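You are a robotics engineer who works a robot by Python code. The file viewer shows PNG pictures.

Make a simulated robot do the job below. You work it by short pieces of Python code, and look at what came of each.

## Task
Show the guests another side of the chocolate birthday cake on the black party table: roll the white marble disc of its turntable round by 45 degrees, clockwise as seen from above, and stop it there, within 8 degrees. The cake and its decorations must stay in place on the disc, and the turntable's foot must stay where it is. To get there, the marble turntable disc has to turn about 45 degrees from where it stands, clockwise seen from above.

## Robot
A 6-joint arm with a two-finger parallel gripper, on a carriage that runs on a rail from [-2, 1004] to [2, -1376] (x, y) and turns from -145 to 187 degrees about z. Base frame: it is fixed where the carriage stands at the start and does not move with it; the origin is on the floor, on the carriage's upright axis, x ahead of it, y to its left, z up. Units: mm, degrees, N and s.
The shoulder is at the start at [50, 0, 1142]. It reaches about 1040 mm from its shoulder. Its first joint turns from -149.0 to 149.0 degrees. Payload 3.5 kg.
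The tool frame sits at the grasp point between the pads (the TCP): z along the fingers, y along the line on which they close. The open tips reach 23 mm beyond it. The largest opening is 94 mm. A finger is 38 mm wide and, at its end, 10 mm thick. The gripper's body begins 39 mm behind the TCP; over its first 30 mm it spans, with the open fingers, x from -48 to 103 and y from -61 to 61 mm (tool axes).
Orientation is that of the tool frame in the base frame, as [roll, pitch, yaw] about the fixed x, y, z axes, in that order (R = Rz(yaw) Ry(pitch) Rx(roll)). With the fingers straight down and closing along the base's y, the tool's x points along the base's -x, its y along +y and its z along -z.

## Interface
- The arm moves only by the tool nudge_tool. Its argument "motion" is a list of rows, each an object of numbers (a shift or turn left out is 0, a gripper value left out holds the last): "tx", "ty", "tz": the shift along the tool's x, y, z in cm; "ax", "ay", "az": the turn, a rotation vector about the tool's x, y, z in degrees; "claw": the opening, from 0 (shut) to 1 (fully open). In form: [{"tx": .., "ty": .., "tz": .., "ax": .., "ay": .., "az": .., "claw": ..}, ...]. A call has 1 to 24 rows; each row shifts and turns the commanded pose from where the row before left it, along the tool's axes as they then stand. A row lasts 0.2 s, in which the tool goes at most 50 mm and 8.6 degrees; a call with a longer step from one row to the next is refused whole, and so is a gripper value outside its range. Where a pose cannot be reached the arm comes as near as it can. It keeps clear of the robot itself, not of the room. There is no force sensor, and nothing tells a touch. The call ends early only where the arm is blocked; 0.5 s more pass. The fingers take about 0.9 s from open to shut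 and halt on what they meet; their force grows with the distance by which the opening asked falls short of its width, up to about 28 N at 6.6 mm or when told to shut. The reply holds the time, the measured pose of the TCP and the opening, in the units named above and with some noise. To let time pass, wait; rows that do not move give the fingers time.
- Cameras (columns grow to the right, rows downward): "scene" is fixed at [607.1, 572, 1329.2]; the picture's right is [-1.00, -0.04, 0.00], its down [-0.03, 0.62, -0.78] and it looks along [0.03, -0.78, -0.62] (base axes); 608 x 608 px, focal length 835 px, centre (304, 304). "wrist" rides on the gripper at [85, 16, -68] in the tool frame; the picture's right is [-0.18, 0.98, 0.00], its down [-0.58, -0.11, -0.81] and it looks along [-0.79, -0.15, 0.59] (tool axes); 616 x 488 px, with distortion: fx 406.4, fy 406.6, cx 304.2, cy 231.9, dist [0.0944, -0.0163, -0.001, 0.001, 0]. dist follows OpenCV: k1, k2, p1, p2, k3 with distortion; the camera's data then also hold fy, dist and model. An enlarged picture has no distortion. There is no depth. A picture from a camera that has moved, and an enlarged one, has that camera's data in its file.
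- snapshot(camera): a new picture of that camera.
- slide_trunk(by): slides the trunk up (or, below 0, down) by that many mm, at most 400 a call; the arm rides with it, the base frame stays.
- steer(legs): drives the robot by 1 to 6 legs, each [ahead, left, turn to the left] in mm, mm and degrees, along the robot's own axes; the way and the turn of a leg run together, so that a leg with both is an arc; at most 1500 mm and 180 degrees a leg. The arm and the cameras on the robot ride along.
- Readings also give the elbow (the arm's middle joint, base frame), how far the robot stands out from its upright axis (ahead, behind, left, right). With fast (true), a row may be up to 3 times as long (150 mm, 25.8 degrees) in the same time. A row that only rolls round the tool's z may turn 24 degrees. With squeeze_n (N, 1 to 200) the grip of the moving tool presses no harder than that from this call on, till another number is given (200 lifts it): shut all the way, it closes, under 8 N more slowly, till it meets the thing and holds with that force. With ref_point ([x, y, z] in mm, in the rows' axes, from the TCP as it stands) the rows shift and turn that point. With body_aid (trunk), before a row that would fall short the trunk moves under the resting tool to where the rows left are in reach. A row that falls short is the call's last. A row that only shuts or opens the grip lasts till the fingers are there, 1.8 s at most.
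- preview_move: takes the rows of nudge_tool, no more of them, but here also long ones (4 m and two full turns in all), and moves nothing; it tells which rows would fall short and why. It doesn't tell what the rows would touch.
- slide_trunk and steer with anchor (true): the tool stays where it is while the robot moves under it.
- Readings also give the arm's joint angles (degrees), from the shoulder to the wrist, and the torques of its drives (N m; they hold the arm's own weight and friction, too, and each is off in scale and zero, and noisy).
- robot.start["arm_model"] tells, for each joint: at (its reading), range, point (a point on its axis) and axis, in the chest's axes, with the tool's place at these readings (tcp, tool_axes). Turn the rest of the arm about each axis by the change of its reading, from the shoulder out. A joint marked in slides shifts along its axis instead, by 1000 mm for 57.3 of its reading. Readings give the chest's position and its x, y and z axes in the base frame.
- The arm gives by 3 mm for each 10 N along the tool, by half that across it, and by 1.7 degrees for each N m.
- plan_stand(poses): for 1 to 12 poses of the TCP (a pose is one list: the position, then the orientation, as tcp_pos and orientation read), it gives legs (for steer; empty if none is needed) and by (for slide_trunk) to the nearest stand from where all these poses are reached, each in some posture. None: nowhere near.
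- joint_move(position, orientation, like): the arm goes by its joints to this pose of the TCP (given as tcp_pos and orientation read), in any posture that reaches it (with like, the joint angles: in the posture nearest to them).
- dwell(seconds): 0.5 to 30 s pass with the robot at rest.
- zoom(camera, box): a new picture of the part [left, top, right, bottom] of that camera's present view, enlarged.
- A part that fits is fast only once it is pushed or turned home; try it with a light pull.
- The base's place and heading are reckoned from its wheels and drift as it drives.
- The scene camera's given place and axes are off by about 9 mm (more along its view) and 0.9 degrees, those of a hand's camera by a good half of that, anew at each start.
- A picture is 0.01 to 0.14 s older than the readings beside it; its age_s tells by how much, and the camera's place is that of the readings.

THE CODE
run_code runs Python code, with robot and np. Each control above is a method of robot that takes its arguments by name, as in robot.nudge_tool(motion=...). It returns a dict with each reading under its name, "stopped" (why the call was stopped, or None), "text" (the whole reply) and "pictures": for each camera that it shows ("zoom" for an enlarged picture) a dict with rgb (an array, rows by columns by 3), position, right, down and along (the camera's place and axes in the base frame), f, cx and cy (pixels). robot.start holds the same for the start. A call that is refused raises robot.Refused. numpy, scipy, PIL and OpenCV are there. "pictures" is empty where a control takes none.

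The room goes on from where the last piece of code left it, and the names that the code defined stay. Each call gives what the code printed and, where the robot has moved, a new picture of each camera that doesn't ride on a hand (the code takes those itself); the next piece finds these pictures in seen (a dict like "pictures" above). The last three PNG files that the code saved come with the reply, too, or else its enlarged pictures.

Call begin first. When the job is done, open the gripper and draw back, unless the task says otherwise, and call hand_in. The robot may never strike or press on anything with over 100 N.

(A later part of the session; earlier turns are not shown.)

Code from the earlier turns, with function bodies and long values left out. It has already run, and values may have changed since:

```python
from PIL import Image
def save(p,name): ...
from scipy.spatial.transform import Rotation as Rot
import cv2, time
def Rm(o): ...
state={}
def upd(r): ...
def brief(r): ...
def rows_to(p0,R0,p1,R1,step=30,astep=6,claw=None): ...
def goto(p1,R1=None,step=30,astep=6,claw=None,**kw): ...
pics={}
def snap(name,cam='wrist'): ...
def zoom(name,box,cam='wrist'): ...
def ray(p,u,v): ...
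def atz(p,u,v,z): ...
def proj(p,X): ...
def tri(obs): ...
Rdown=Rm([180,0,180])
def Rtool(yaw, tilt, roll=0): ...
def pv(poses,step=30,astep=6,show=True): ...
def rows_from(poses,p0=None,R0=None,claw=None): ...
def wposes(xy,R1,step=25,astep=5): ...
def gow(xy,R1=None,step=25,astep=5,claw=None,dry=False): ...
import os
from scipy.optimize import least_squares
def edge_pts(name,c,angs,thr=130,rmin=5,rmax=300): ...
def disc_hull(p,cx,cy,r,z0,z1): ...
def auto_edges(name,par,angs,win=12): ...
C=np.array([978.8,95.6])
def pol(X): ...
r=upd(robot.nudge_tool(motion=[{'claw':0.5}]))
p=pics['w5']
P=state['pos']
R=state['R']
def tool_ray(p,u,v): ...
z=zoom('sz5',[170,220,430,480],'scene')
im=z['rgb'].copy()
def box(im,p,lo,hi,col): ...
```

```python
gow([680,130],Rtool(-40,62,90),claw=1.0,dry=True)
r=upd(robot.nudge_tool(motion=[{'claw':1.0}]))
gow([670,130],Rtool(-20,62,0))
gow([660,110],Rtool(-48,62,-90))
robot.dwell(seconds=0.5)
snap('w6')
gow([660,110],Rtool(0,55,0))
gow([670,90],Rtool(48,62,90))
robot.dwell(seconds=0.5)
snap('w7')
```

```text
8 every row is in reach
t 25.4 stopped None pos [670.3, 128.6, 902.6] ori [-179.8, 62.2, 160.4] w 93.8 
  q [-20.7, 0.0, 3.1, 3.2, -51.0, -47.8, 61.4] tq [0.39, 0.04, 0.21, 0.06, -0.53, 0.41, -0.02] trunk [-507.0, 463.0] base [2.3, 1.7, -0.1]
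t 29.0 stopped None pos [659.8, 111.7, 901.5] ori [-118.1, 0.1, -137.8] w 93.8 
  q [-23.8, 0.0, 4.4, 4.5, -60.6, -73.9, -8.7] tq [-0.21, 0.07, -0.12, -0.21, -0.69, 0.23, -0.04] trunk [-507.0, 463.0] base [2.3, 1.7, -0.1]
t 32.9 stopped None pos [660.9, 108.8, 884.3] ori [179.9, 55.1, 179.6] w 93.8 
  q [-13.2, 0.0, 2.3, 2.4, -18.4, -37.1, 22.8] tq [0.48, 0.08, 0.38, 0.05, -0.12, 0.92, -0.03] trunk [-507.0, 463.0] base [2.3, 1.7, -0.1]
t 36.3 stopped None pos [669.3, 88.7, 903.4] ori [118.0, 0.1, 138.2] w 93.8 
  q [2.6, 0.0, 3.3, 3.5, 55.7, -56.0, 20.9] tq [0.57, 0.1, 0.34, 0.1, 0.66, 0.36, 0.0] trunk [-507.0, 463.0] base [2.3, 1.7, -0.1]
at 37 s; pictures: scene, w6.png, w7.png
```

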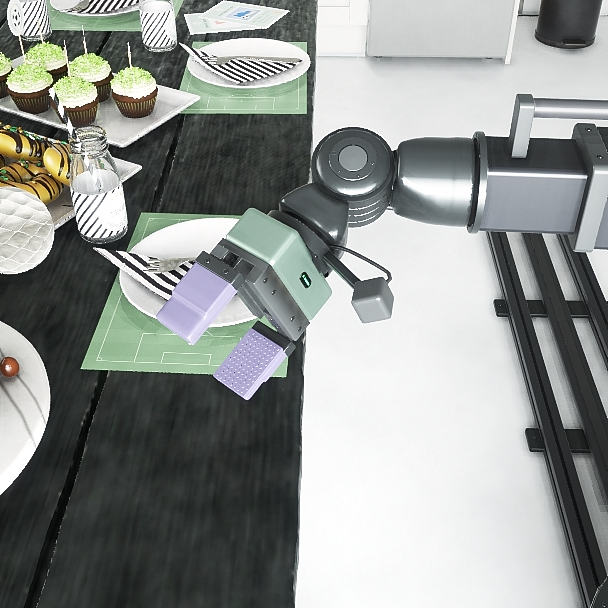

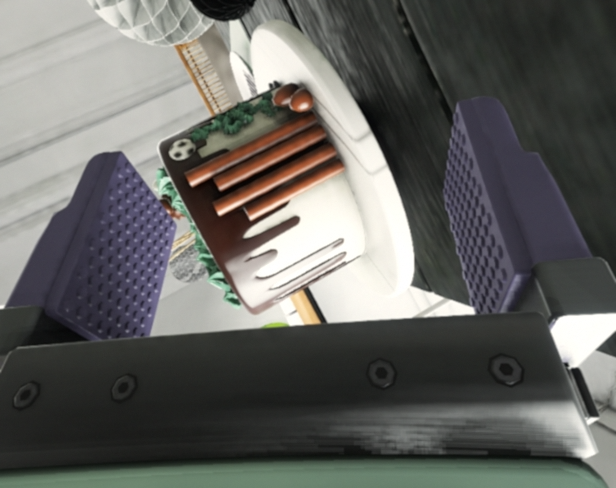

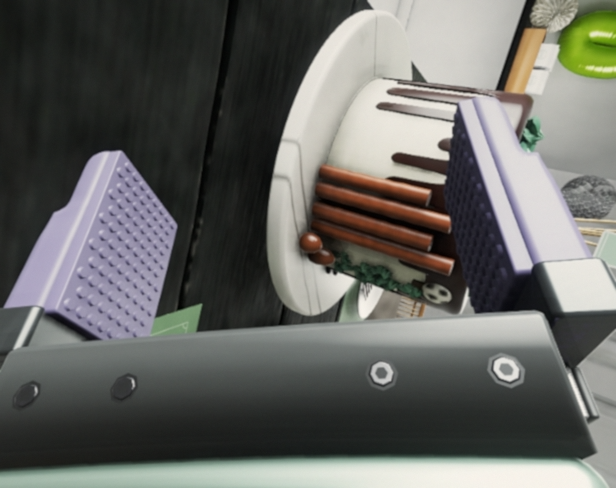

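```python
def corr(p,x):
    q=dict(p);Rc=np.stack([p['right'],p['down'],p['along']],1).astype(float)
    U,_,Vt=np.linalg.svd(Rc);Rc=U@Vt
    Rn=Rc@Rot.from_rotvec(np.radians(x[3:6])).as_matrix()
    q['position']=np.array(p['position'])+Rc@x[:3];q['right'],q['down'],q['along']=Rn.T
    return q
pts={'ball':[('z1',208,120),('z2',163,228),('w3',219,148),('z4d',478,345),('w5',221,28),('w6',301,101),('w7',311,243)],
'foot':[('z1',195,275),('w3',217,244),('w6',181,150),('w7',437,293)],
'mat':[('w1',247,115),('w2',222,164),('w3',138,76),('w5',173,129),('w7',202,304)]}
X0={k:tri(v)[0] for k,v in pts.items()}
for k,v in pts.items(): print(k,tri(v))
# camera in tool frame
pt=dict(pics['w7']);P=state['pos'];R=state['R']
pt['position']=R.T@(pt['position']-P)
for k in('right','down','along'): pt[k]=R.T@pt[k]
print(pt['position'])
fing=[((1,1),(459,102)),((-1,1),(445,190)),((1,-1),(121,151)),((-1,-1),(177,224))]
he=np.zeros(6);par=np.array([978.8,95.6,148.2,800,817.5])
raw=dict(pics)
def densehull_dist(p,par,uv):
    h=disc_hull(p,*par)
    return np.array([cv2.pointPolygonTest(h,(float(u),float(v)),True) for u,v in uv])
x=np.concatenate([he,par,*X0.values(),[18,22]])
for it in range(3):
    for n in raw: 
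        if n[0] in 'wz': pics[n]=corr(raw[n],x[:6])
    E={n:auto_edges(n,x[6:11],None,win=w) for n,w in [('z1',10),('z2',10),('w3',6),('z4',8),('w5',10),('w6',10),('w7',10)]}
    def res(x):
        o=[]
        for n,uv in E.items():
            if len(uv): o+=list(densehull_dist(corr(raw[n],x[:6]),x[6:11],uv)*406/raw[n]['f']*0.6)
        for i,(k,v) in enumerate(pts.items()):
            for n,u,w in v:
                o+=list((proj(corr(raw[n],x[:6]),x[11+3*i:14+3*i])[0]-[u,w])*406/raw[n]['f'])
        for (sx,sy),uv in fing:
            o+=list((proj(corr(pt,x[:6]),[sx*x[-2],sy*47,x[-1]])[0]-uv)/3)
        o+=list(x[:3]/4)+list(x[3:6]/0.5)+[(x[-2]-18)/1,(x[-1]-22.5)/0.7]
        return np.array(o)
    def jac(x):
        J=[];st=np.full(len(x),0.1);st[3:6]=0.02
        for i in range(len(x)):
            d=np.zeros(len(x));d[i]=st[i];J.append((res(x+d)-res(x-d))/(2*st[i]))
        return np.array(J).T
    f=least_squares(res,x,jac,loss='soft_l1',f_scale=0.7);x=f.x
    print(np.round(x,2),{n:len(v) for n,v in E.items()},np.std(f.fun),np.median(abs(f.fun)))
print(np.round(f.fun[-48:],1))
HE=x[:6].copy();par=x[6:11].copy()
for n in raw: 
    if n[0] in 'wz': pics[n]=corr(raw[n],HE)
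for n in ['w5','w6','w7']:
    im=pics[n]['rgb'].copy()
    cv2.polylines(im,[np.round(disc_hull(pics[n],*par)).astype(np.int32)],True,(255,0,0),1)
    for u,v in E[n]: cv2.circle(im,(int(u),int(v)),1,(0,255,0),-1)
    Image.fromarray(im).save('o_'+n+'.png')
```

```text
ball (array([868.59338728,  40.19670757, 823.79592956]), [2.5, 1.2, 2.2, 1.0, 4.9, 4.5, 3.7])
foot (array([910.38557569,  24.78208517, 923.24052075]), [0.5, 0.7, 4.1, 4.8])
mat (array([833.98509342, -31.38790261, 755.03067042]), [3.0, 1.7, 2.1, 4.2, 2.5])
[ 84.99659554  15.04714085 -65.73897093]
[ 4.7400e+00 -2.6400e+00 -4.7200e+00 -2.0000e-02 -3.5000e-01 -3.7000e-01
  9.7913e+02  9.6350e+01  1.5035e+02  7.9737e+02  8.1148e+02  8.6829e+02
  4.1290e+01  8.2256e+02  9.0700e+02  2.6460e+01  9.2335e+02  8.3343e+02
 -3.1010e+01  7.5384e+02  1.7700e+01  2.3100e+01] {'z1': 45, 'z2': 42, 'w3': 30, 'z4': 13, 'w5': 8, 'w6': 17, 'w7': 23} 0.6723568602270886 0.21376993496423044
[ 4.9900e+00 -2.9200e+00 -5.3200e+00 -5.0000e-02 -4.2000e-01 -2.2000e-01
  9.7980e+02  9.5620e+01  1.5118e+02  7.9726e+02  8.0987e+02  8.6903e+02
  4.0950e+01  8.2209e+02  9.0688e+02  2.6050e+01  9.2329e+02  8.3423e+02
 -3.1530e+01  7.5255e+02  1.7870e+01  2.3280e+01] {'z1': 44, 'z2': 41, 'w3': 30, 'z4': 6, 'w5': 17, 'w6': 17, 'w7': 21} 0.48113220538140483 0.23622025016620685
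[ 5.0300e+00 -2.8000e+00 -5.2300e+00 -2.0000e-02 -4.3000e-01 -2.5000e-01
  9.7950e+02  9.5690e+01  1.5111e+02  7.9737e+02  8.0997e+02  8.6893e+02
  4.0980e+01  8.2211e+02  9.0675e+02  2.6110e+01  9.2329e+02  8.3415e+02
 -3.1500e+01  7.5261e+02  1.7830e+01  2.3210e+01] {'z1': 45, 'z2': 42, 'w3': 31, 'z4': 7, 'w5': 17, 'w6': 17, 'w7': 21} 0.49869643688405463 0.22290370351606548
[-0.2 -0.   0.4  0.3 -0.1 -0.2  0.4  0.5  0.1 -0.  -0.5 -0.4 -0.7 -0.6
 -0.3 -0.2  0.2  0.5  0.1 -0.3  0.1 -0.2 -0.3 -0.2  0.5  0.1  0.2  0.2
  0.5  0.  -0.6 -0.1 -0.2 -0.2  0.1  1.2  0.4  0.5 -0.1  0.5  1.3 -0.7
 -1.3 -0.  -0.9 -0.5 -0.2  1. ]
at 37 s; pictures: o_w5.png, o_w6.png, o_w7.png
```

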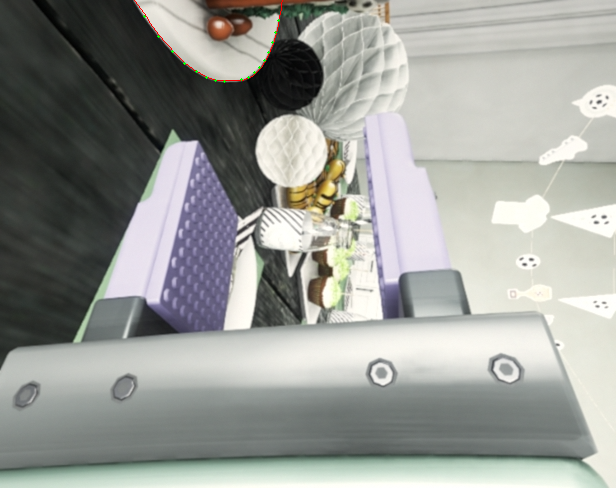

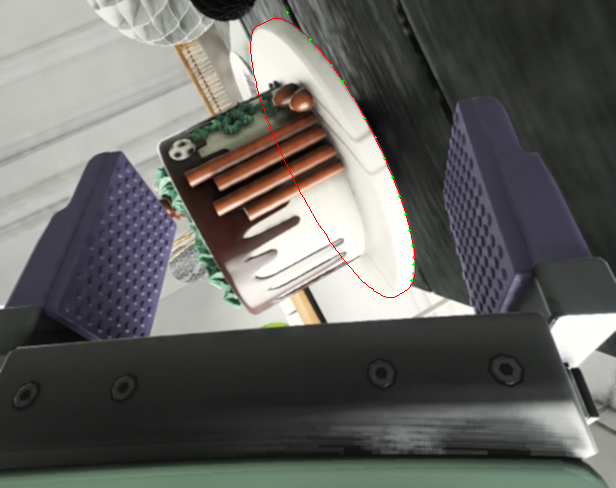

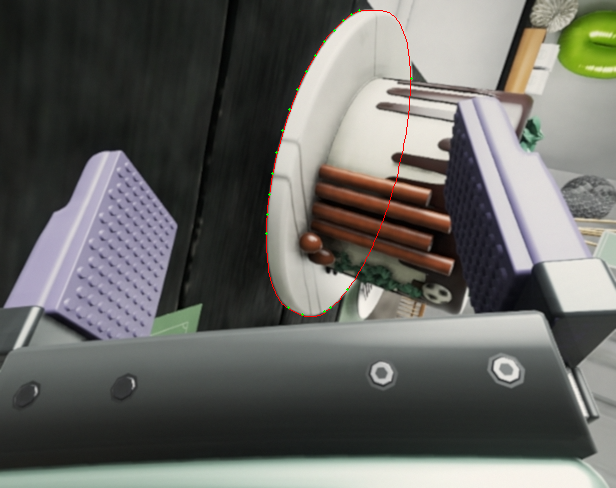

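```python
C=par[:2].copy();RD=par[2]
for uv in [(350,230),(356,304),(205,240),(210,318)]:
    o,d=ray(pics['z4b'],*uv)
    a=d[:2]@d[:2];b=2*(o[:2]-C)@d[:2];c=(o[:2]-C)@(o[:2]-C)-(RD-1)**2;t=(-b-np.sqrt(b*b-4*a*c))/(2*a);X=o+t*d;print(X,pol(X))
_snap,_zoom=snap,zoom
def snap(name,cam='wrist'):
    p=_snap(name,cam)
    if cam=='wrist': raw[name]=p; pics[name]=corr(p,HE)
    return pics[name]
def zoom(name,box,cam='wrist'):
    p=_zoom(name,box,cam)
    if cam=='wrist': raw[name]=p; pics[name]=corr(p,HE)
    return pics[name]
TILT=78
def rim(th,r): return C+r*np.array([np.cos(np.radians(th)),np.sin(np.radians(th))]), Rtool(th-180,TILT,90)
TH0=170
gow([700,125],Rtool(15,62,90),claw=0.55)
gow(*rim(TH0,215))
r=upd(robot.slide_trunk(by=-110)); brief(r)
snap('w8')
```

```text
[830.91733169 117.01462411 797.17302122] (150.1, 171.8)
[830.93957879 117.1690688  810.9439705 ] (150.1, 171.8)
[829.49597032  90.18500981 797.09567291] (150.1, 182.1)
[829.49149927  90.30820806 811.56277038] (150.1, 182.1)
t 38.6 stopped None pos [701.2, 125.9, 901.0] ori [117.7, 0.1, 104.9] w 51.2 
  q [-9.9, 0.0, 3.1, 3.3, 9.4, -28.2, 79.3] tq [0.56, 0.08, -0.21, 0.1, 0.1, 0.95, 0.01] trunk [-507.0, 463.0] base [2.3, 1.7, -0.1]
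t 40.4 stopped None pos [769.0, 134.4, 946.1] ori [102.5, -0.2, 80.2] w 51.2 
  q [-16.4, 0.0, 5.0, 5.1, -63.4, -28.9, 156.5] tq [0.34, 0.11, -0.4, -0.51, -0.43, 0.55, 0.09] trunk [-507.0, 463.0] base [2.3, 1.7, -0.1]
t 42.1 stopped None pos [768.8, 134.4, 833.8] ori [102.7, -0.1, 80.2] w 51.2 
  q [-16.4, 0.0, 5.0, 5.1, -63.2, -28.9, 156.3] tq [0.24, 0.08, -0.14, -0.16, -0.3, 0.41, -0.02] trunk [-397.0, 573.0] base [2.3, 1.7, -0.1]
at 42 s; pictures: scene, w8.png
```

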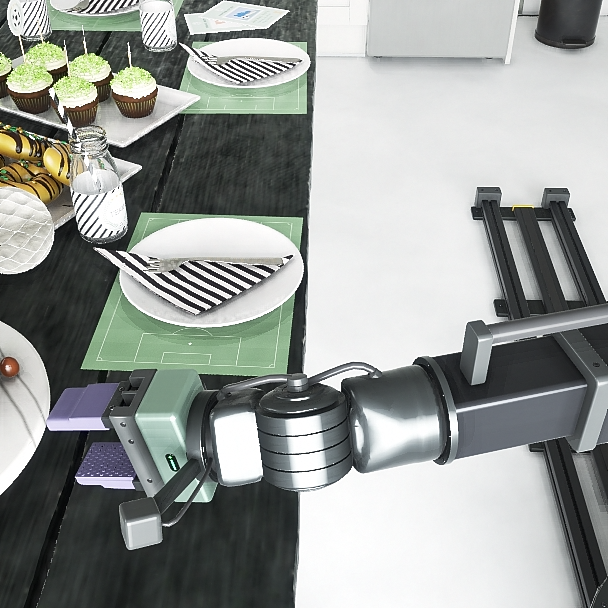

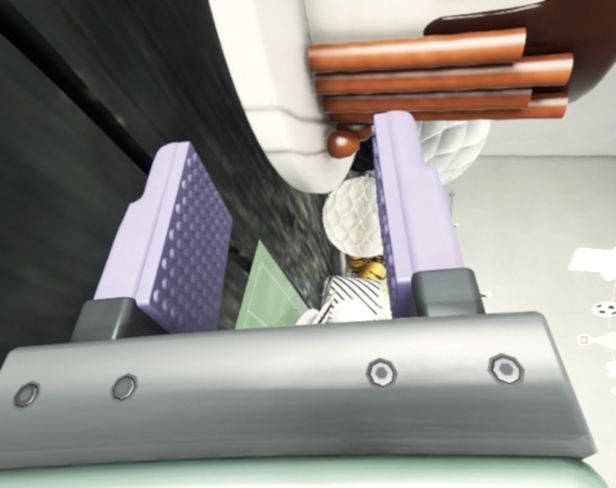

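```python
r=upd(robot.slide_trunk(by=-25.5)); brief(r)
r=upd(robot.dwell(seconds=0.5)); brief(r)
p=snap('w9')
im=p['rgb'].copy()
a=np.radians(np.arange(140,260,2))
for z_ in (797,812):
    uv=proj(p,np.stack([C[0]+RD*np.cos(a),C[1]+RD*np.sin(a),np.full_like(a,z_)],1))
    cv2.polylines(im,[np.round(uv).astype(np.int32)],False,(255,0,0),1)
Image.fromarray(im).save('o9.png')
Z=state['pos'][2]
def pose(th,r,z=None):
    xy,R=rim(th,r); return np.array([xy[0],xy[1],Z if z is None else z]),R
ps=[pose(TH0,r_) for r_ in (190,170,154)]+[pose(t,154) for t in np.arange(TH0-3,TH0-49,-3)]+[pose(TH0-48,r_) for r_ in (175,200,215)]
print(len(ps),robot.preview_move(motion=rows_from(ps))['text'])
```

```text
t 42.9 stopped None pos [768.8, 134.6, 809.5] ori [102.7, -0.1, 80.2] w 51.2 
  q [-16.4, 0.0, 5.0, 5.1, -63.0, -28.9, 156.1] tq [0.73, 0.05, 0.01, -0.05, -0.41, 0.38, 0.07] trunk [-372.0, 598.0] base [2.3, 1.7, -0.1]
t 43.4 stopped None pos [769.6, 133.9, 809.9] ori [102.8, -0.1, 80.1] w 51.2 
  q [-16.4, 0.0, 5.0, 5.1, -62.8, -29.0, 156.0] tq [-0.11, 0.11, -0.36, -0.13, -0.36, 0.48, 0.02] trunk [-372.0, 598.0] base [2.3, 1.7, -0.1]
22 would fall short: row 14, 18 (row 14: joint 6 at its end (1 is at the shoulder); short by 8.0 mm and 4.0 degrees; no clear posture reaches the last pose from here; with body_aid the robot looks for a place from which the rows are in reach)
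at 43 s; pictures: scene, w9.png, o9.png
```

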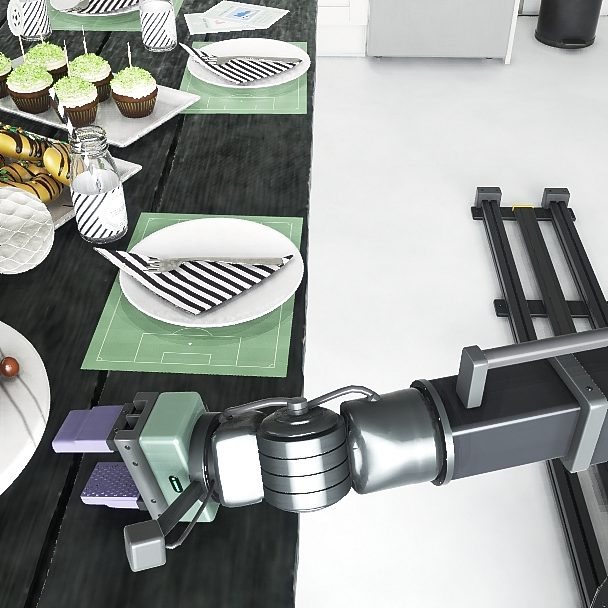

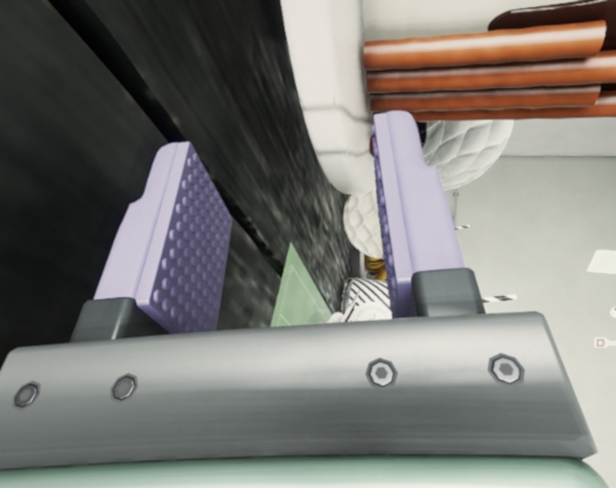

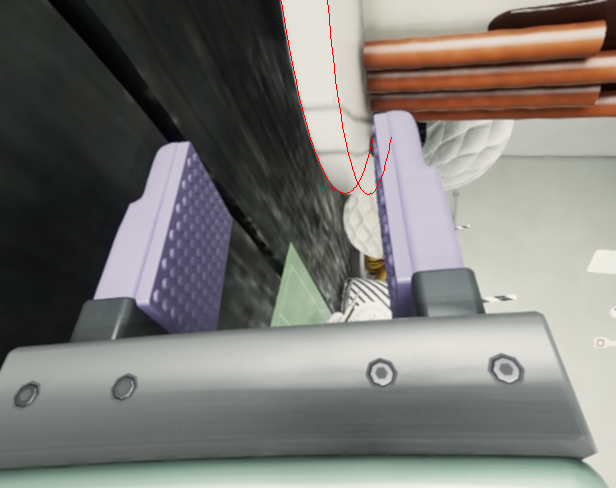

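```python
gow(*rim(TH0,240))
r=upd(robot.slide_trunk(by=120)); brief(r)
r=upd(robot.nudge_tool(motion=[{'az':-15}]*12)); brief(r)
def rim(th,r): return C+r*np.array([np.cos(np.radians(th)),np.sin(np.radians(th))]), Rtool(th-180,TILT,-90)
gow(*rim(TH0,215))
Z=state['pos'][2]
ps=[pose(TH0,r_) for r_ in (190,170,154)]+[pose(t,154) for t in np.arange(TH0-3,TH0-49,-3)]+[pose(TH0-48,r_) for r_ in (175,200,215)]
print(len(ps),robot.preview_move(motion=rows_from(ps))['text'])
```

```text
t 44.2 stopped None pos [740.9, 137.4, 811.3] ori [101.9, 0.0, 79.8] w 51.2 
  q [-17.7, 0.0, 4.3, 4.4, -66.1, -30.2, 158.9] tq [-0.11, 0.09, 0.28, 0.01, -0.43, 0.34, 0.06] trunk [-372.0, 598.0] base [2.3, 1.7, -0.1]
t 46.1 stopped None pos [742.0, 136.9, 932.8] ori [101.8, 0.0, 79.8] w 51.2 
  q [-17.7, 0.0, 4.3, 4.4, -66.3, -30.2, 159.1] tq [0.16, 0.09, 0.05, -0.09, -0.45, 0.47, 0.1] trunk [-492.0, 478.0] base [2.3, 1.7, -0.1]
t 49.1 stopped None pos [741.0, 137.5, 932.0] ori [-101.7, 0.1, -100.2] w 51.2 
  q [-17.7, 0.0, 4.3, 4.4, -66.1, -30.1, -21.0] tq [-0.32, 0.09, 0.17, -0.01, -0.35, 0.35, -0.03] trunk [-492.0, 478.0] base [2.3, 1.7, -0.1]
t 50.0 stopped None pos [766.7, 133.1, 931.8] ori [-101.8, 0.0, -100.2] w 51.2 
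  q [-16.4, 0.0, 5.0, 5.1, -65.1, -28.9, -22.2] tq [0.4, 0.08, 0.53, 0.11, -0.39, 0.51, 0.0] trunk [-492.0, 478.0] base [2.3, 1.7, -0.1]
22 every row is in reach
at 50 s; pictures: scene
```

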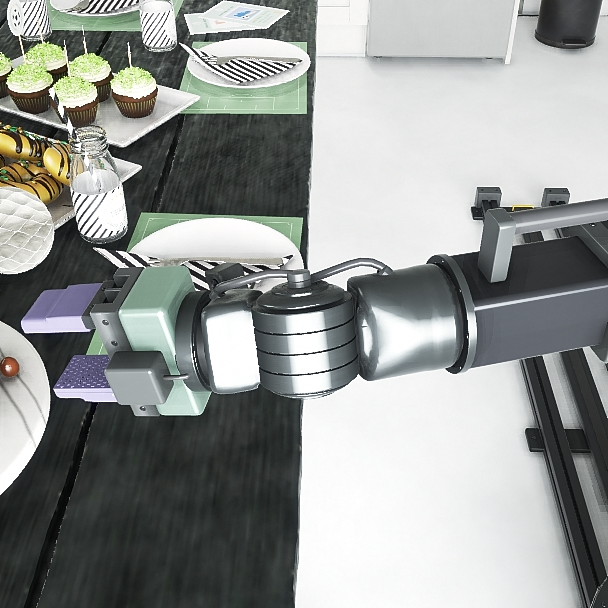

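```python
def meas(n=4):
    Ps=[];Rs=[]
    for i in range(n):
        r=robot.dwell(seconds=0.5);Ps.append(r['tcp_pos']);Rs.append(Rm(r['orientation']))
    upd(r);state['pos']=np.mean(Ps,0);state['R']=Rot.from_matrix(np.array(Rs)).mean().as_matrix()
    print('mean',np.round(state['pos'],1),pol(state['pos']),np.round(Rot.from_matrix(state['R']).as_euler('xyz',degrees=True),2),'sd',np.round(np.std(Ps,0),1),'w',r['width'],r['joint torques'])
r=upd(robot.slide_trunk(by=-100)); brief(r)
meas()
r=upd(robot.slide_trunk(by=float(808-state['pos'][2]))); brief(r)
meas()
def over(name,a0=100,a1=220):
    p=snap(name);im=p['rgb'].copy()
    a=np.radians(np.arange(a0,a1,2))
    for z_ in (797,812):
        uv=proj(p,np.stack([C[0]+RD*np.cos(a),C[1]+RD*np.sin(a),np.full_like(a,z_)],1))
        ok=(np.abs(uv-300)<500).all(1)
        cv2.polylines(im,[np.round(uv[ok]).astype(np.int32)],False,(255,0,0),1)
    Image.fromarray(im).save(name+'.png')
over('w10',100,190)
```

```text
t 51.6 stopped None pos [768.5, 132.4, 832.3] ori [-101.7, -0.2, -100.1] w 51.2 
  q [-16.4, 0.0, 5.0, 5.1, -65.1, -28.9, -22.2] tq [-0.07, 0.08, -0.06, -0.15, -0.35, 0.36, -0.07] trunk [-392.0, 578.0] base [2.3, 1.7, -0.1]
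mean [768.5 132.4 832.3] (214.2, 170.1) [-1.017e+02  8.000e-02 -1.002e+02] sd [0. 0. 0.] w 51.2 [-0.03, 0.05, -0.14, -0.3, -0.41, 0.42, -0.02]
t 54.4 stopped None pos [768.1, 133.2, 806.5] ori [-101.9, -0.1, -100.1] w 51.2 
  q [-16.4, 0.0, 5.0, 5.1, -65.1, -28.9, -22.2] tq [0.06, 0.06, -0.07, -0.05, -0.37, 0.35, -0.05] trunk [-367.0, 603.0] base [2.3, 1.7, -0.1]
mean [767.5 133.8 806.9] (215.4, 169.8) [-101.8    -0.15 -100.2 ] sd [0. 0. 0.] w 51.2 [-0.11, 0.1, -0.35, -0.2, -0.4, 0.43, -0.03]
at 56 s; pictures: scene, w10.png
```

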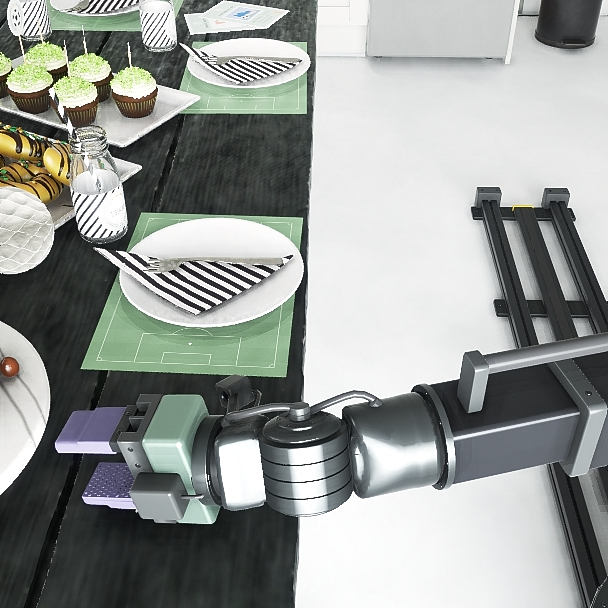

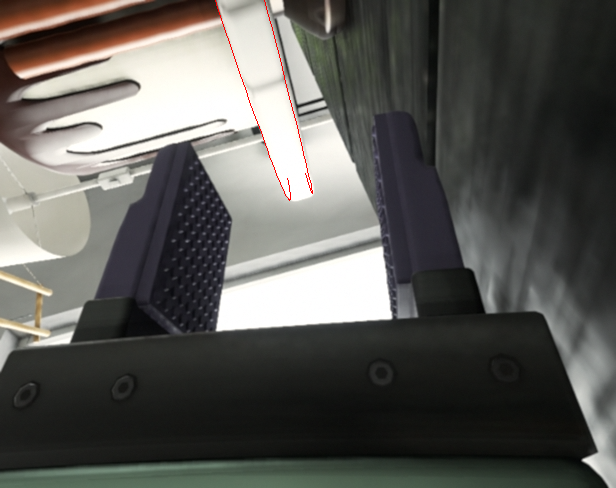

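```python
s_before=snap('sA','scene'); zoom('szA',[0,300,200,500],'scene')
Z=state['pos'][2]
ps=[pose(TH0,r_) for r_ in (203,191,180,170,162,157,154)]
r=upd(robot.nudge_tool(motion=rows_from(ps)));brief(r)
meas(1)
over('w11',100,190)
zoom('sz11',[0,330,240,570],'scene')
```

```text
t 58.3 stopped None pos [828.3, 122.6, 806.8] ori [-101.9, -0.1, -99.6] w 51.2 
  q [-13.8, 0.0, 6.6, 6.7, -62.2, -26.2, -25.4] tq [-0.11, 0.06, -0.28, -0.26, -0.4, 0.48, 0.02] trunk [-367.0, 603.0] base [2.3, 1.7, -0.1]
mean [828.2 122.6 806.8] (153.7, 169.9) [-101.9    0.   -99.6] sd [0. 0. 0.] w 51.2 [0.03, 0.12, -0.42, -0.27, -0.35, 0.49, -0.02]
at 59 s; pictures: scene, szA.png, w11.png, sz11.png
```

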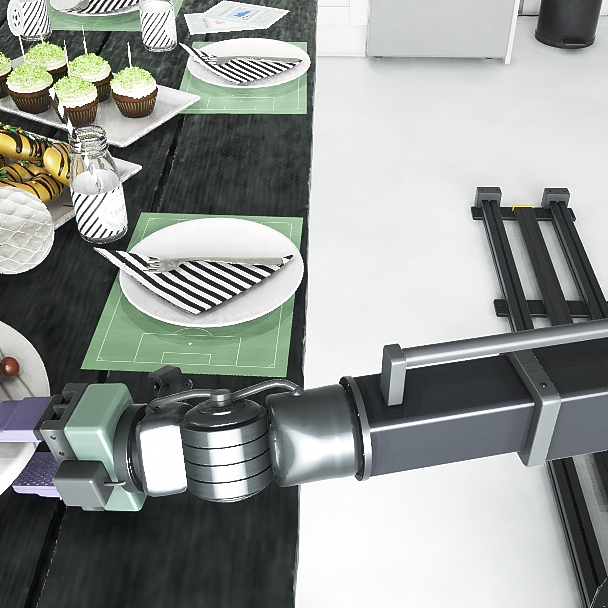

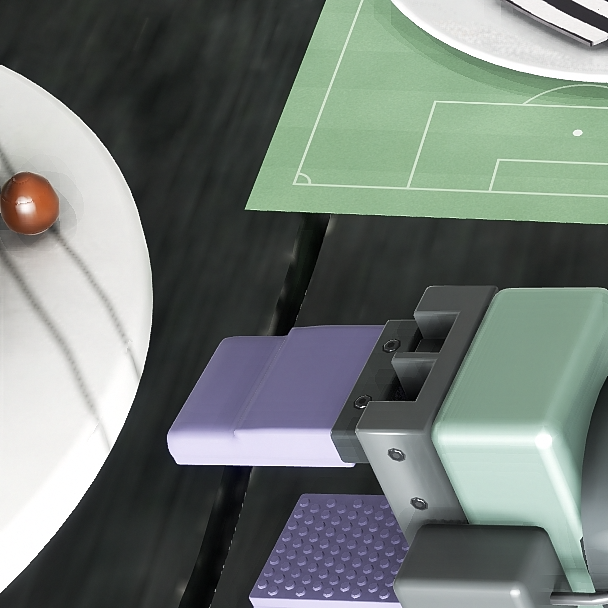

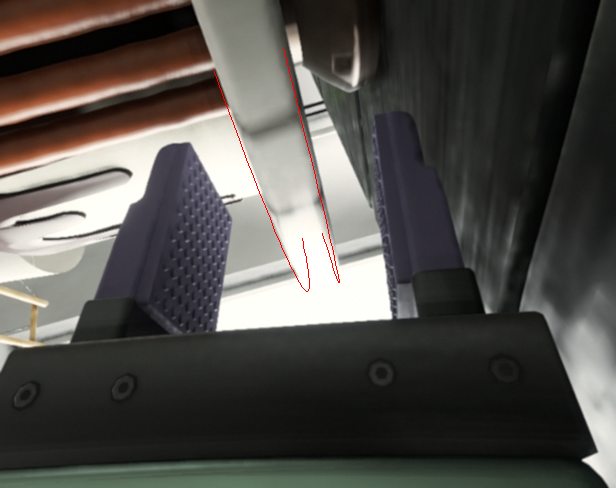

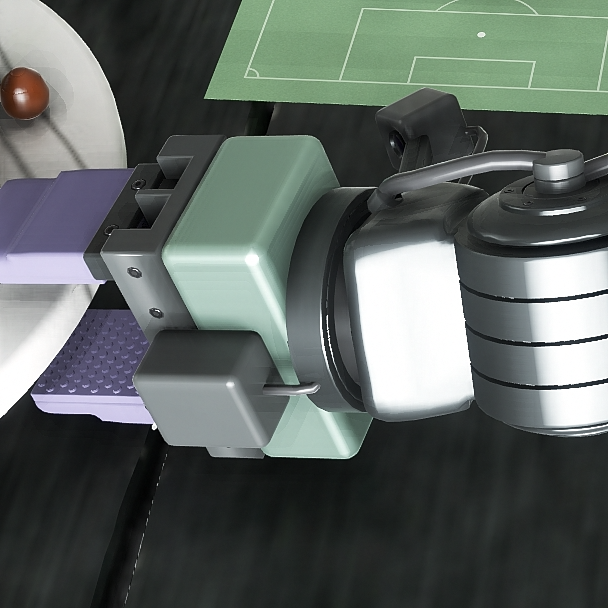

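```python
r=upd(robot.nudge_tool(motion=[{'claw':0.32}],squeeze_n=6));brief(r)
over('w12',100,190)
r=upd(robot.nudge_tool(motion=[{'claw':0.0},{},{},{}],squeeze_n=6));brief(r)
meas(2)
over('w13',100,190)
zoom('sz13',[0,300,200,500],'scene')
```

```text
t 61.7 stopped None pos [828.2, 122.6, 806.9] ori [-101.9, 0.0, -99.6] w 30.7 
  q [-13.8, 0.0, 6.6, 6.7, -62.2, -26.2, -25.4] tq [0.15, 0.07, -0.15, -0.23, -0.35, 0.49, -0.02] trunk [-367.0, 603.0] base [2.3, 1.7, -0.1]
t 64.0 stopped None pos [829.1, 122.8, 804.8] ori [-102.0, -0.1, -99.6] w 20.8 
  q [-13.9, 0.0, 6.6, 6.7, -62.1, -26.3, -25.5] tq [0.79, 0.09, 4.39, 2.39, -1.03, 1.51, -0.04] trunk [-367.0, 603.0] base [2.3, 1.7, -0.1]
mean [829.2 122.8 804.8] (152.7, 169.8) [-1.02e+02 -1.00e-01 -9.96e+01] sd [0. 0. 0.] w 20.8 [0.87, 0.14, 4.07, 2.08, -1.02, 1.51, -0.03]
at 65 s; pictures: scene, w12.png, w13.png, sz13.png
```

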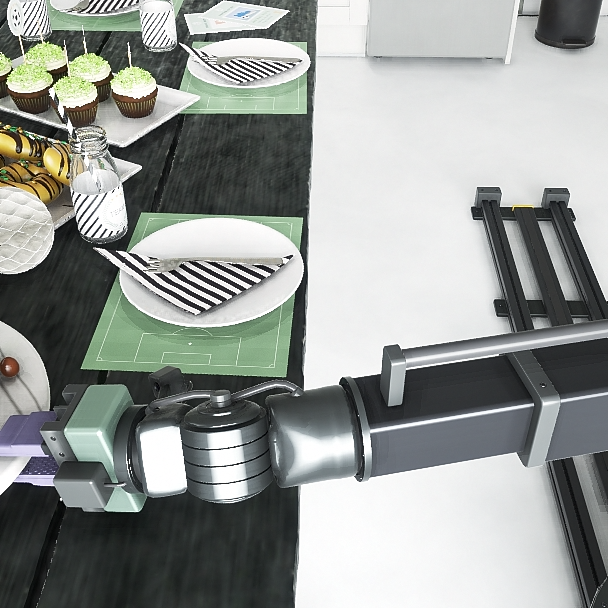

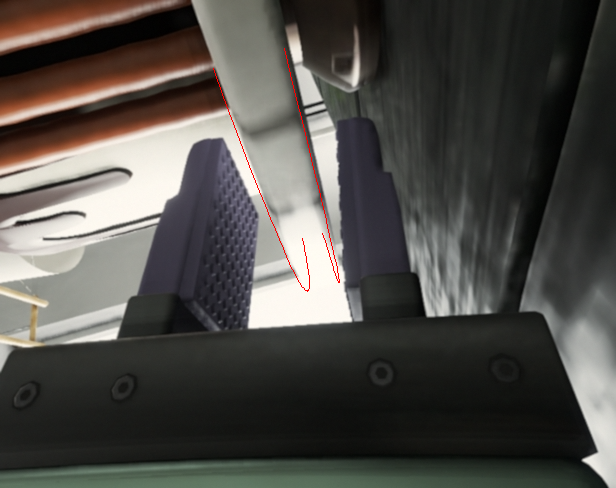

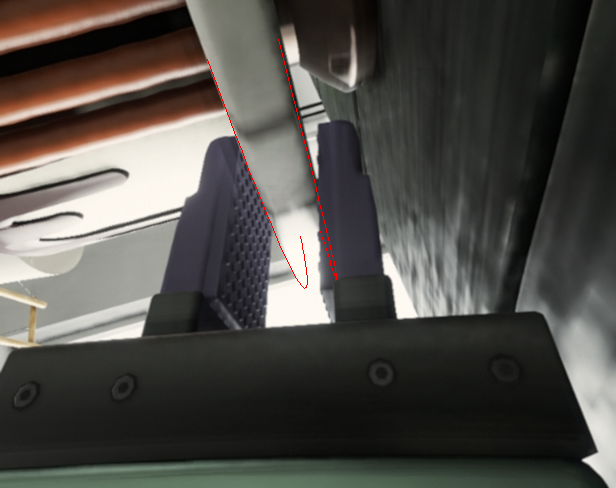

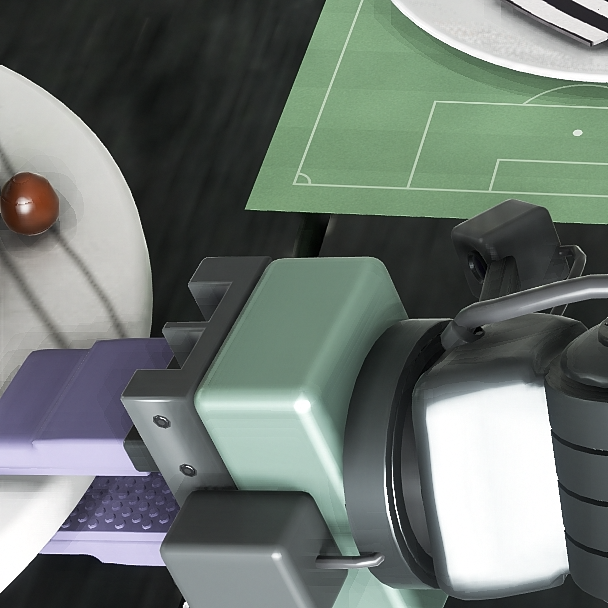

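```python
r=upd(robot.slide_trunk(by=-2.5)); brief(r)
meas(2)
over('w14',100,190)
```

```text
t 65.7 stopped None pos [829.4, 122.9, 807.3] ori [-101.9, 0.0, -99.5] w 20.7 
  q [-13.8, 0.0, 6.6, 6.7, -62.0, -26.0, -25.6] tq [1.07, 0.06, -0.43, -0.36, -0.06, 0.01, -0.09] trunk [-365.0, 605.0] base [2.3, 1.7, -0.1]
mean [829.4 122.8 807.3] (152.5, 169.8) [-1.019e+02  5.000e-02 -9.950e+01] sd [0. 0. 0.] w 20.7 [0.54, 0.09, -0.25, -0.23, -0.07, -0.15, -0.05]
at 67 s; pictures: scene, w14.png
```

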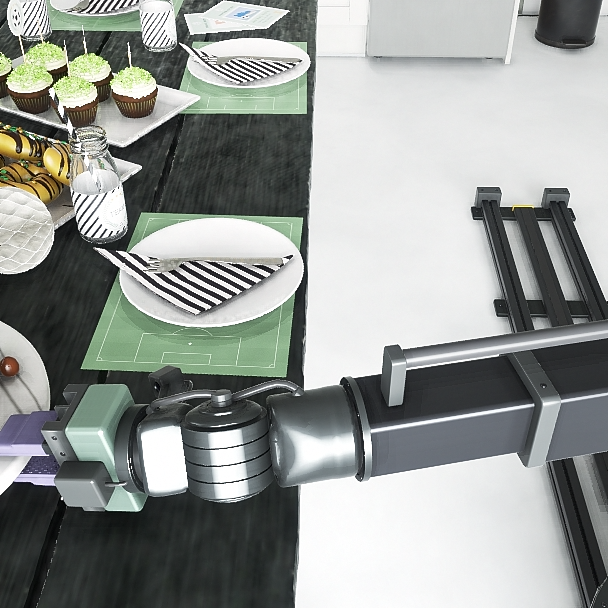

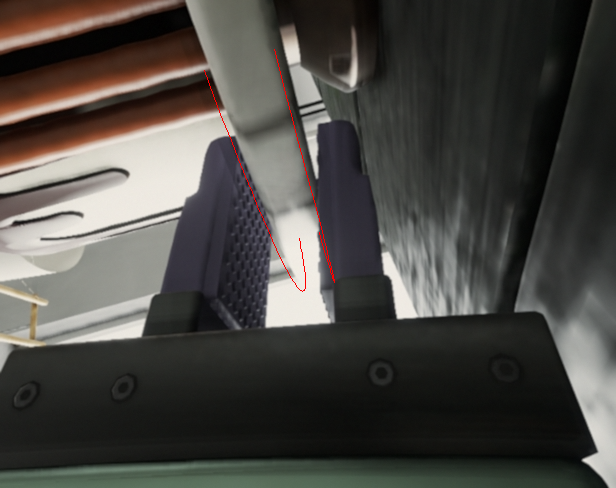

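```python
P0=np.array([828.8,122.7,806.]);R0g=state['R'].copy()
def arc_rows(steps):
    ps=[];a=0
    for s_ in steps:
        a+=s_;Q=Rot.from_euler('z',-a,degrees=True).as_matrix();c=np.array([C[0],C[1],P0[2]])
        ps.append((c+Q@(P0-c),Q@R0g))
    return rows_from(ps,P0,R0g)
rows=arc_rows([0.3,0.7]+[1]*10+[0.7,0.3]);print(rows[3])
r=upd(robot.nudge_tool(motion=rows));brief(r)
meas(1)
over('w15',90,180)
zoom('sz15',[0,330,240,570],'scene')
```

```text
{'tx': -0.2671555858729499, 'ty': -0.0008882624682375202, 'tz': 0.0053457212460996505, 'ax': 0.0008726645152357371, 'ay': 0.9785086125131999, 'az': 0.2062041068799015}
t 69.8 stopped None pos [838.1, 154.4, 805.1] ori [-101.3, -0.1, -111.9] w 20.5 
  q [-19.0, 0.0, 7.6, 7.7, -73.1, -42.3, -12.8] tq [0.18, 0.1, 0.14, 0.0, 0.07, 0.03, -0.16] trunk [-365.0, 605.0] base [2.3, 1.7, -0.1]
mean [838.  154.3 805.1] (153.2, 157.5) [-1.013e+02 -1.000e-01 -1.119e+02] sd [0. 0. 0.] w 20.5 [0.0, 0.08, 0.49, -0.09, 0.01, 0.09, -0.12]
at 70 s; pictures: scene, w15.png, sz15.png
```

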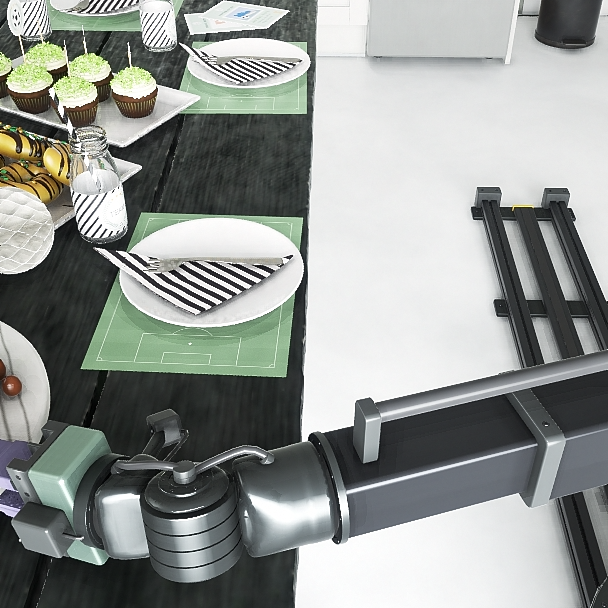

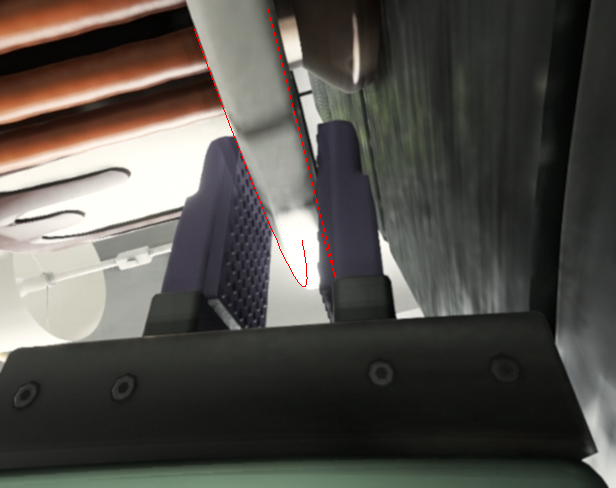

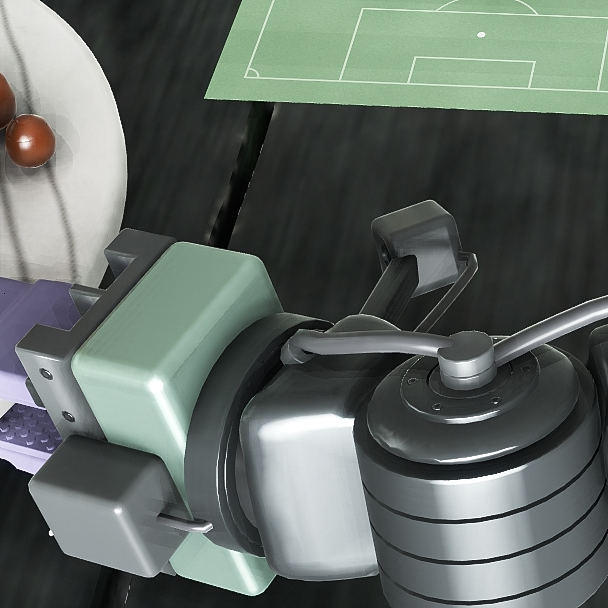

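```python
r=upd(robot.nudge_tool(motion=arc_rows([0.3,0.7]+[1]*15+[0.7,0.3])));brief(r)
meas(1)
over('w16',70,165)
zoom('sz16',[0,330,240,570],'scene')
```

```text
t 74.3 stopped None pos [860.7, 193.0, 805.6] ori [-101.7, 0.0, -128.8] w 20.7 
  q [-23.7, 0.0, 9.7, 9.9, -76.8, -63.0, -6.1] tq [2.27, 0.1, 0.44, 0.25, -0.86, -0.06, -0.02] trunk [-365.0, 605.0] base [2.3, 1.7, -0.1]
mean [860.6 192.8 805.6] (153.5, 140.8) [-101.7    0.  -128.6] sd [0. 0. 0.] w 20.7 [2.41, 0.05, 1.01, 0.52, -0.92, 0.06, 0.01]
at 75 s; pictures: scene, w16.png, sz16.png
```

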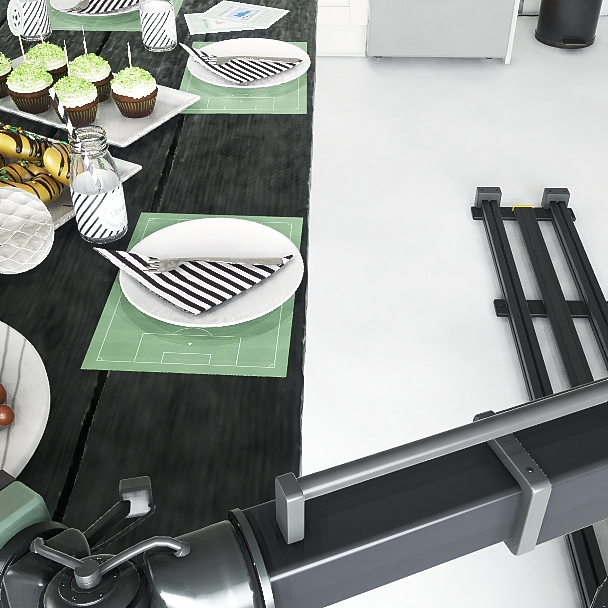

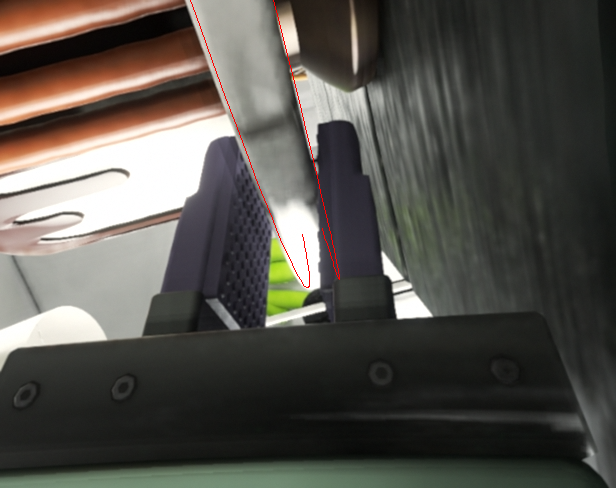

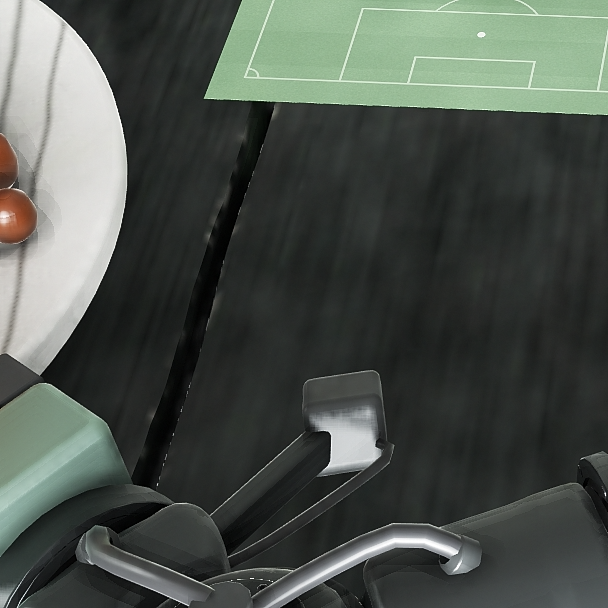

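```python
r=upd(robot.nudge_tool(motion=arc_rows([0.3,0.7]+[1]*14+[0.6,0.3,0.1])));brief(r)
meas(2)
over('w17',55,150)
zoom('sz17',[0,330,240,570],'scene')
```

```text
t 78.7 stopped None pos [892.4, 222.0, 805.7] ori [-101.5, 0.0, -144.8] w 20.7 
  q [-25.7, 0.0, 12.2, 12.4, -78.2, -80.9, -1.9] tq [2.36, 0.07, 0.35, 0.09, 0.0, 0.07, -0.02] trunk [-365.0, 605.0] base [2.3, 1.7, -0.1]
mean [892.3 222.  805.7] (153.5, 124.6) [-101.5    0.  -144.8] sd [0. 0. 0.] w 20.7 [2.93, 0.09, 0.69, 0.33, 0.03, 0.02, -0.05]
at 80 s; pictures: scene, w17.png, sz17.png
```

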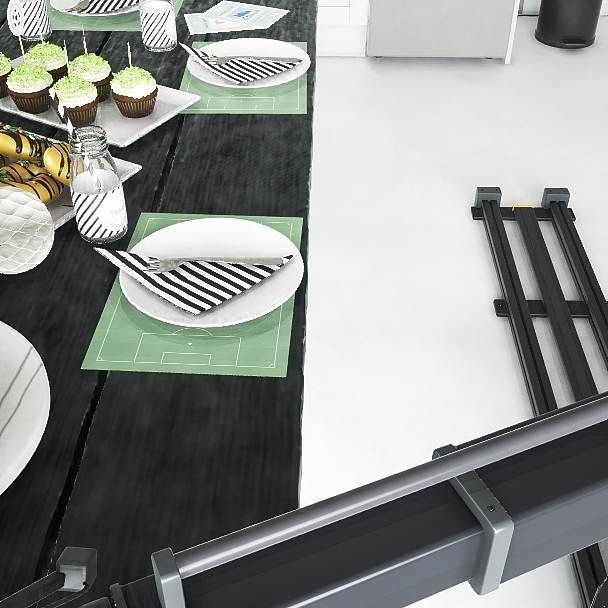

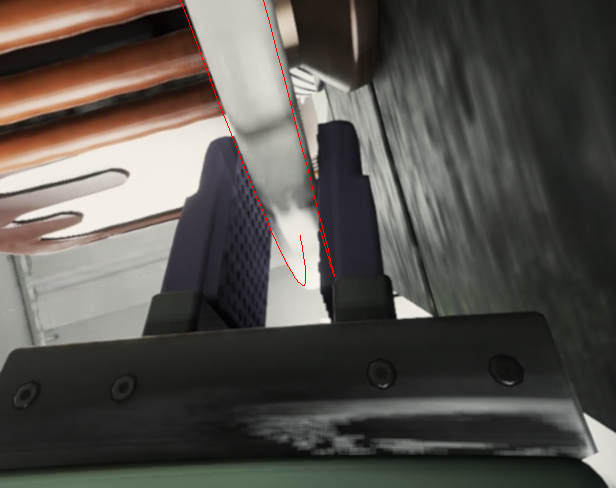

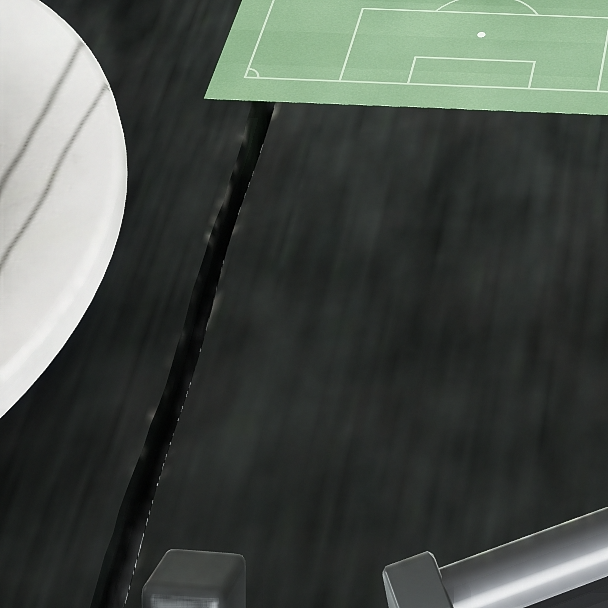

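```python
r=upd(robot.nudge_tool(motion=[{'claw':0.24},{},{'claw':0.3},{},{'claw':0.4},{'claw':0.52},{},{},{}]));brief(r)
over('w18',55,150)
Z=state['pos'][2]
th=pol(state['pos'])[1]
Rk=state['R'].copy();Pk=state['pos'].copy();u=np.array([np.cos(np.radians(th)),np.sin(np.radians(th)),0])
rows=rows_from([(Pk+u*d,Rk) for d in (3,8,16,26,38,50,60,65)])
t=robot.preview_move(motion=rows)['text'];print(t)
if 'every row' in t and r['width']>40:
    r=upd(robot.nudge_tool(motion=rows));brief(r)
over('w19',55,150)
```

```text
t 82.1 stopped None pos [895.0, 221.8, 804.8] ori [-102.0, -0.1, -144.9] w 48.6 
  q [-25.6, 0.0, 12.3, 12.4, -77.9, -80.8, -2.1] tq [0.06, 0.08, 0.42, -0.04, -0.84, 0.04, -0.02] trunk [-365.0, 605.0] base [2.3, 1.7, -0.1]
every row is in reach
t 84.1 stopped None pos [858.8, 274.9, 803.9] ori [-101.9, -0.1, -144.9] w 48.6 
  q [-30.1, 0.0, 12.1, 12.2, -78.0, -85.2, -1.1] tq [0.14, 0.07, 0.18, 0.06, -0.85, 0.0, -0.03] trunk [-365.0, 605.0] base [2.3, 1.7, -0.1]
at 84 s; pictures: scene, w18.png, w19.png
```

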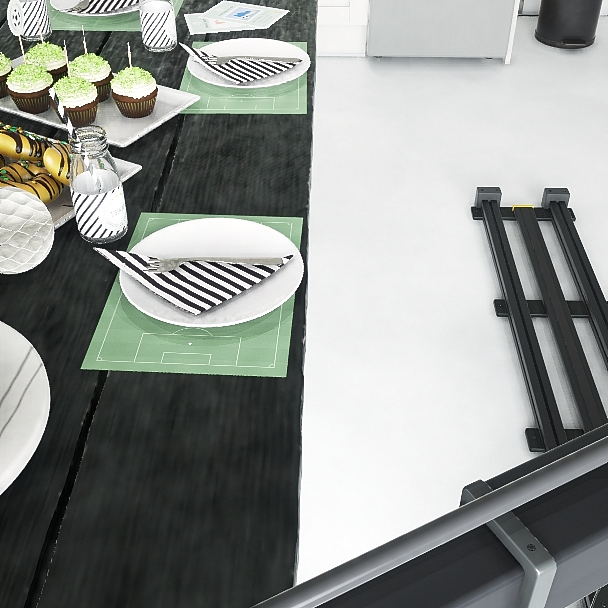

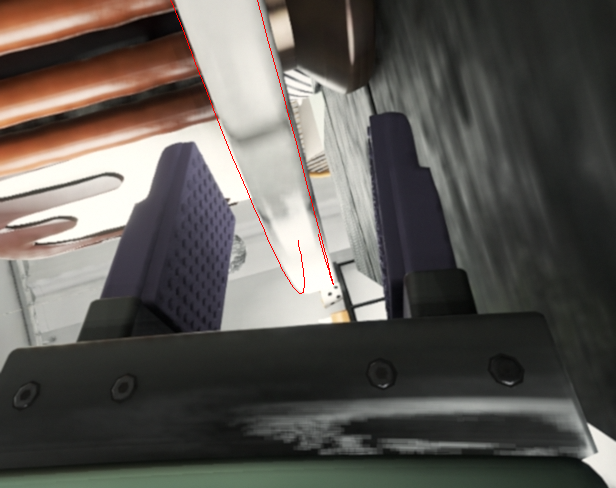

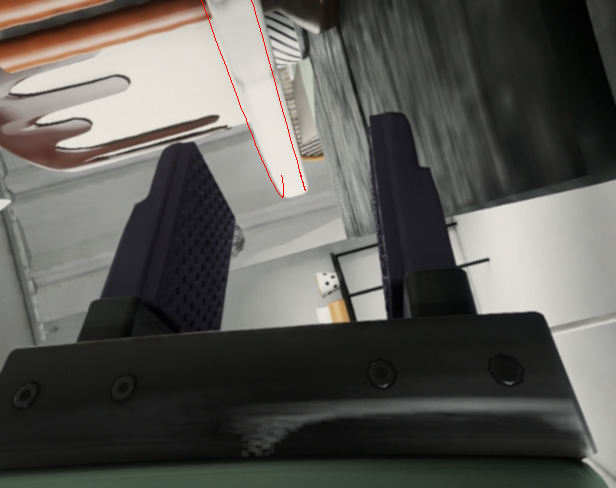

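```python
r=upd(robot.slide_trunk(by=142));brief(r)
gow([720,200],Rtool(-25,70,-90),claw=1.0)
gow([620,150],Rtool(-8,45,-40))
gow([559,131],Rtool(7.8,25.2))
robot.dwell(seconds=0.5)
snap('v4');z=zoom('y4b',[225,215,345,305])
r=upd(robot.slide_trunk(by=160));brief(r)
snap('v3')
r=upd(robot.slide_trunk(by=200));brief(r)
gow([568.4,102.5],Rdown)
robot.dwell(seconds=0.5)
snap('v1');z=zoom('y1',[230,100,470,340])
for n in('v4','v3','v1'): os.remove(n+'.png')
Image.fromarray(pics['v3']['rgb']).save('v3.png')
```

```text
t 86.2 stopped None pos [858.8, 276.0, 946.2] ori [-102.0, -0.1, -144.9] w 48.6 
  q [-30.1, 0.0, 12.1, 12.2, -78.0, -85.2, -1.1] tq [0.07, 0.07, 0.02, -0.1, -0.85, 0.04, -0.03] trunk [-507.0, 463.0] base [2.3, 1.7, -0.1]
t 88.7 stopped None pos [721.2, 198.2, 923.6] ori [-109.5, 0.2, -115.0] w 94.1 
  q [-27.0, 0.0, 5.3, 5.4, -65.6, -54.5, -14.5] tq [0.65, 0.11, 0.38, -0.03, -0.69, 0.24, 0.03] trunk [-507.0, 463.0] base [2.3, 1.7, -0.1]
t 91.1 stopped None pos [617.5, 151.1, 859.1] ori [-147.9, 32.6, -138.3] w 94.1 
  q [-20.5, 0.0, 2.2, 2.3, -25.0, -51.9, -2.7] tq [0.44, 0.11, -0.11, -0.05, -0.25, 0.55, -0.06] trunk [-507.0, 463.0] base [2.3, 1.7, -0.1]
t 93.1 stopped None pos [559.3, 130.8, 826.0] ori [-179.6, 25.3, -172.1] w 94.1 
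  q [-15.5, 0.0, 1.5, 1.6, -4.0, -64.9, 8.6] tq [-0.05, 0.07, -0.12, 0.05, -0.09, 0.43, -0.05] trunk [-507.0, 463.0] base [2.3, 1.7, -0.1]
t 95.8 stopped None pos [560.6, 131.1, 988.6] ori [-179.5, 25.3, -172.0] w 94.1 
  q [-15.6, 0.0, 1.5, 1.6, -4.1, -65.0, 8.6] tq [-0.44, 0.1, -0.18, -0.23, -0.08, 0.51, 0.06] trunk [-667.0, 303.0] base [2.3, 1.7, -0.1]
t 98.5 stopped None pos [562.0, 130.8, 1186.6] ori [-179.5, 25.4, -172.0] w 94.1 
  q [-15.5, 0.0, 1.5, 1.6, -4.1, -64.9, 8.6] tq [0.07, 0.07, -0.34, -0.32, -0.06, 0.56, 0.03] trunk [-867.0, 103.0] base [2.3, 1.7, -0.1]
t 100.2 stopped None pos [568.4, 100.9, 1170.7] ori [179.9, 0.1, 179.9] w 94.1 
  q [-11.1, 0.0, 3.6, 3.7, 0.0, -89.9, 11.2] tq [-0.08, 0.07, 0.47, -0.33, -0.03, -0.03, -0.03] trunk [-867.0, 103.0] base [2.3, 1.7, -0.1]
at 101 s; pictures: scene, y4b.png, y1.png, v3.png
```

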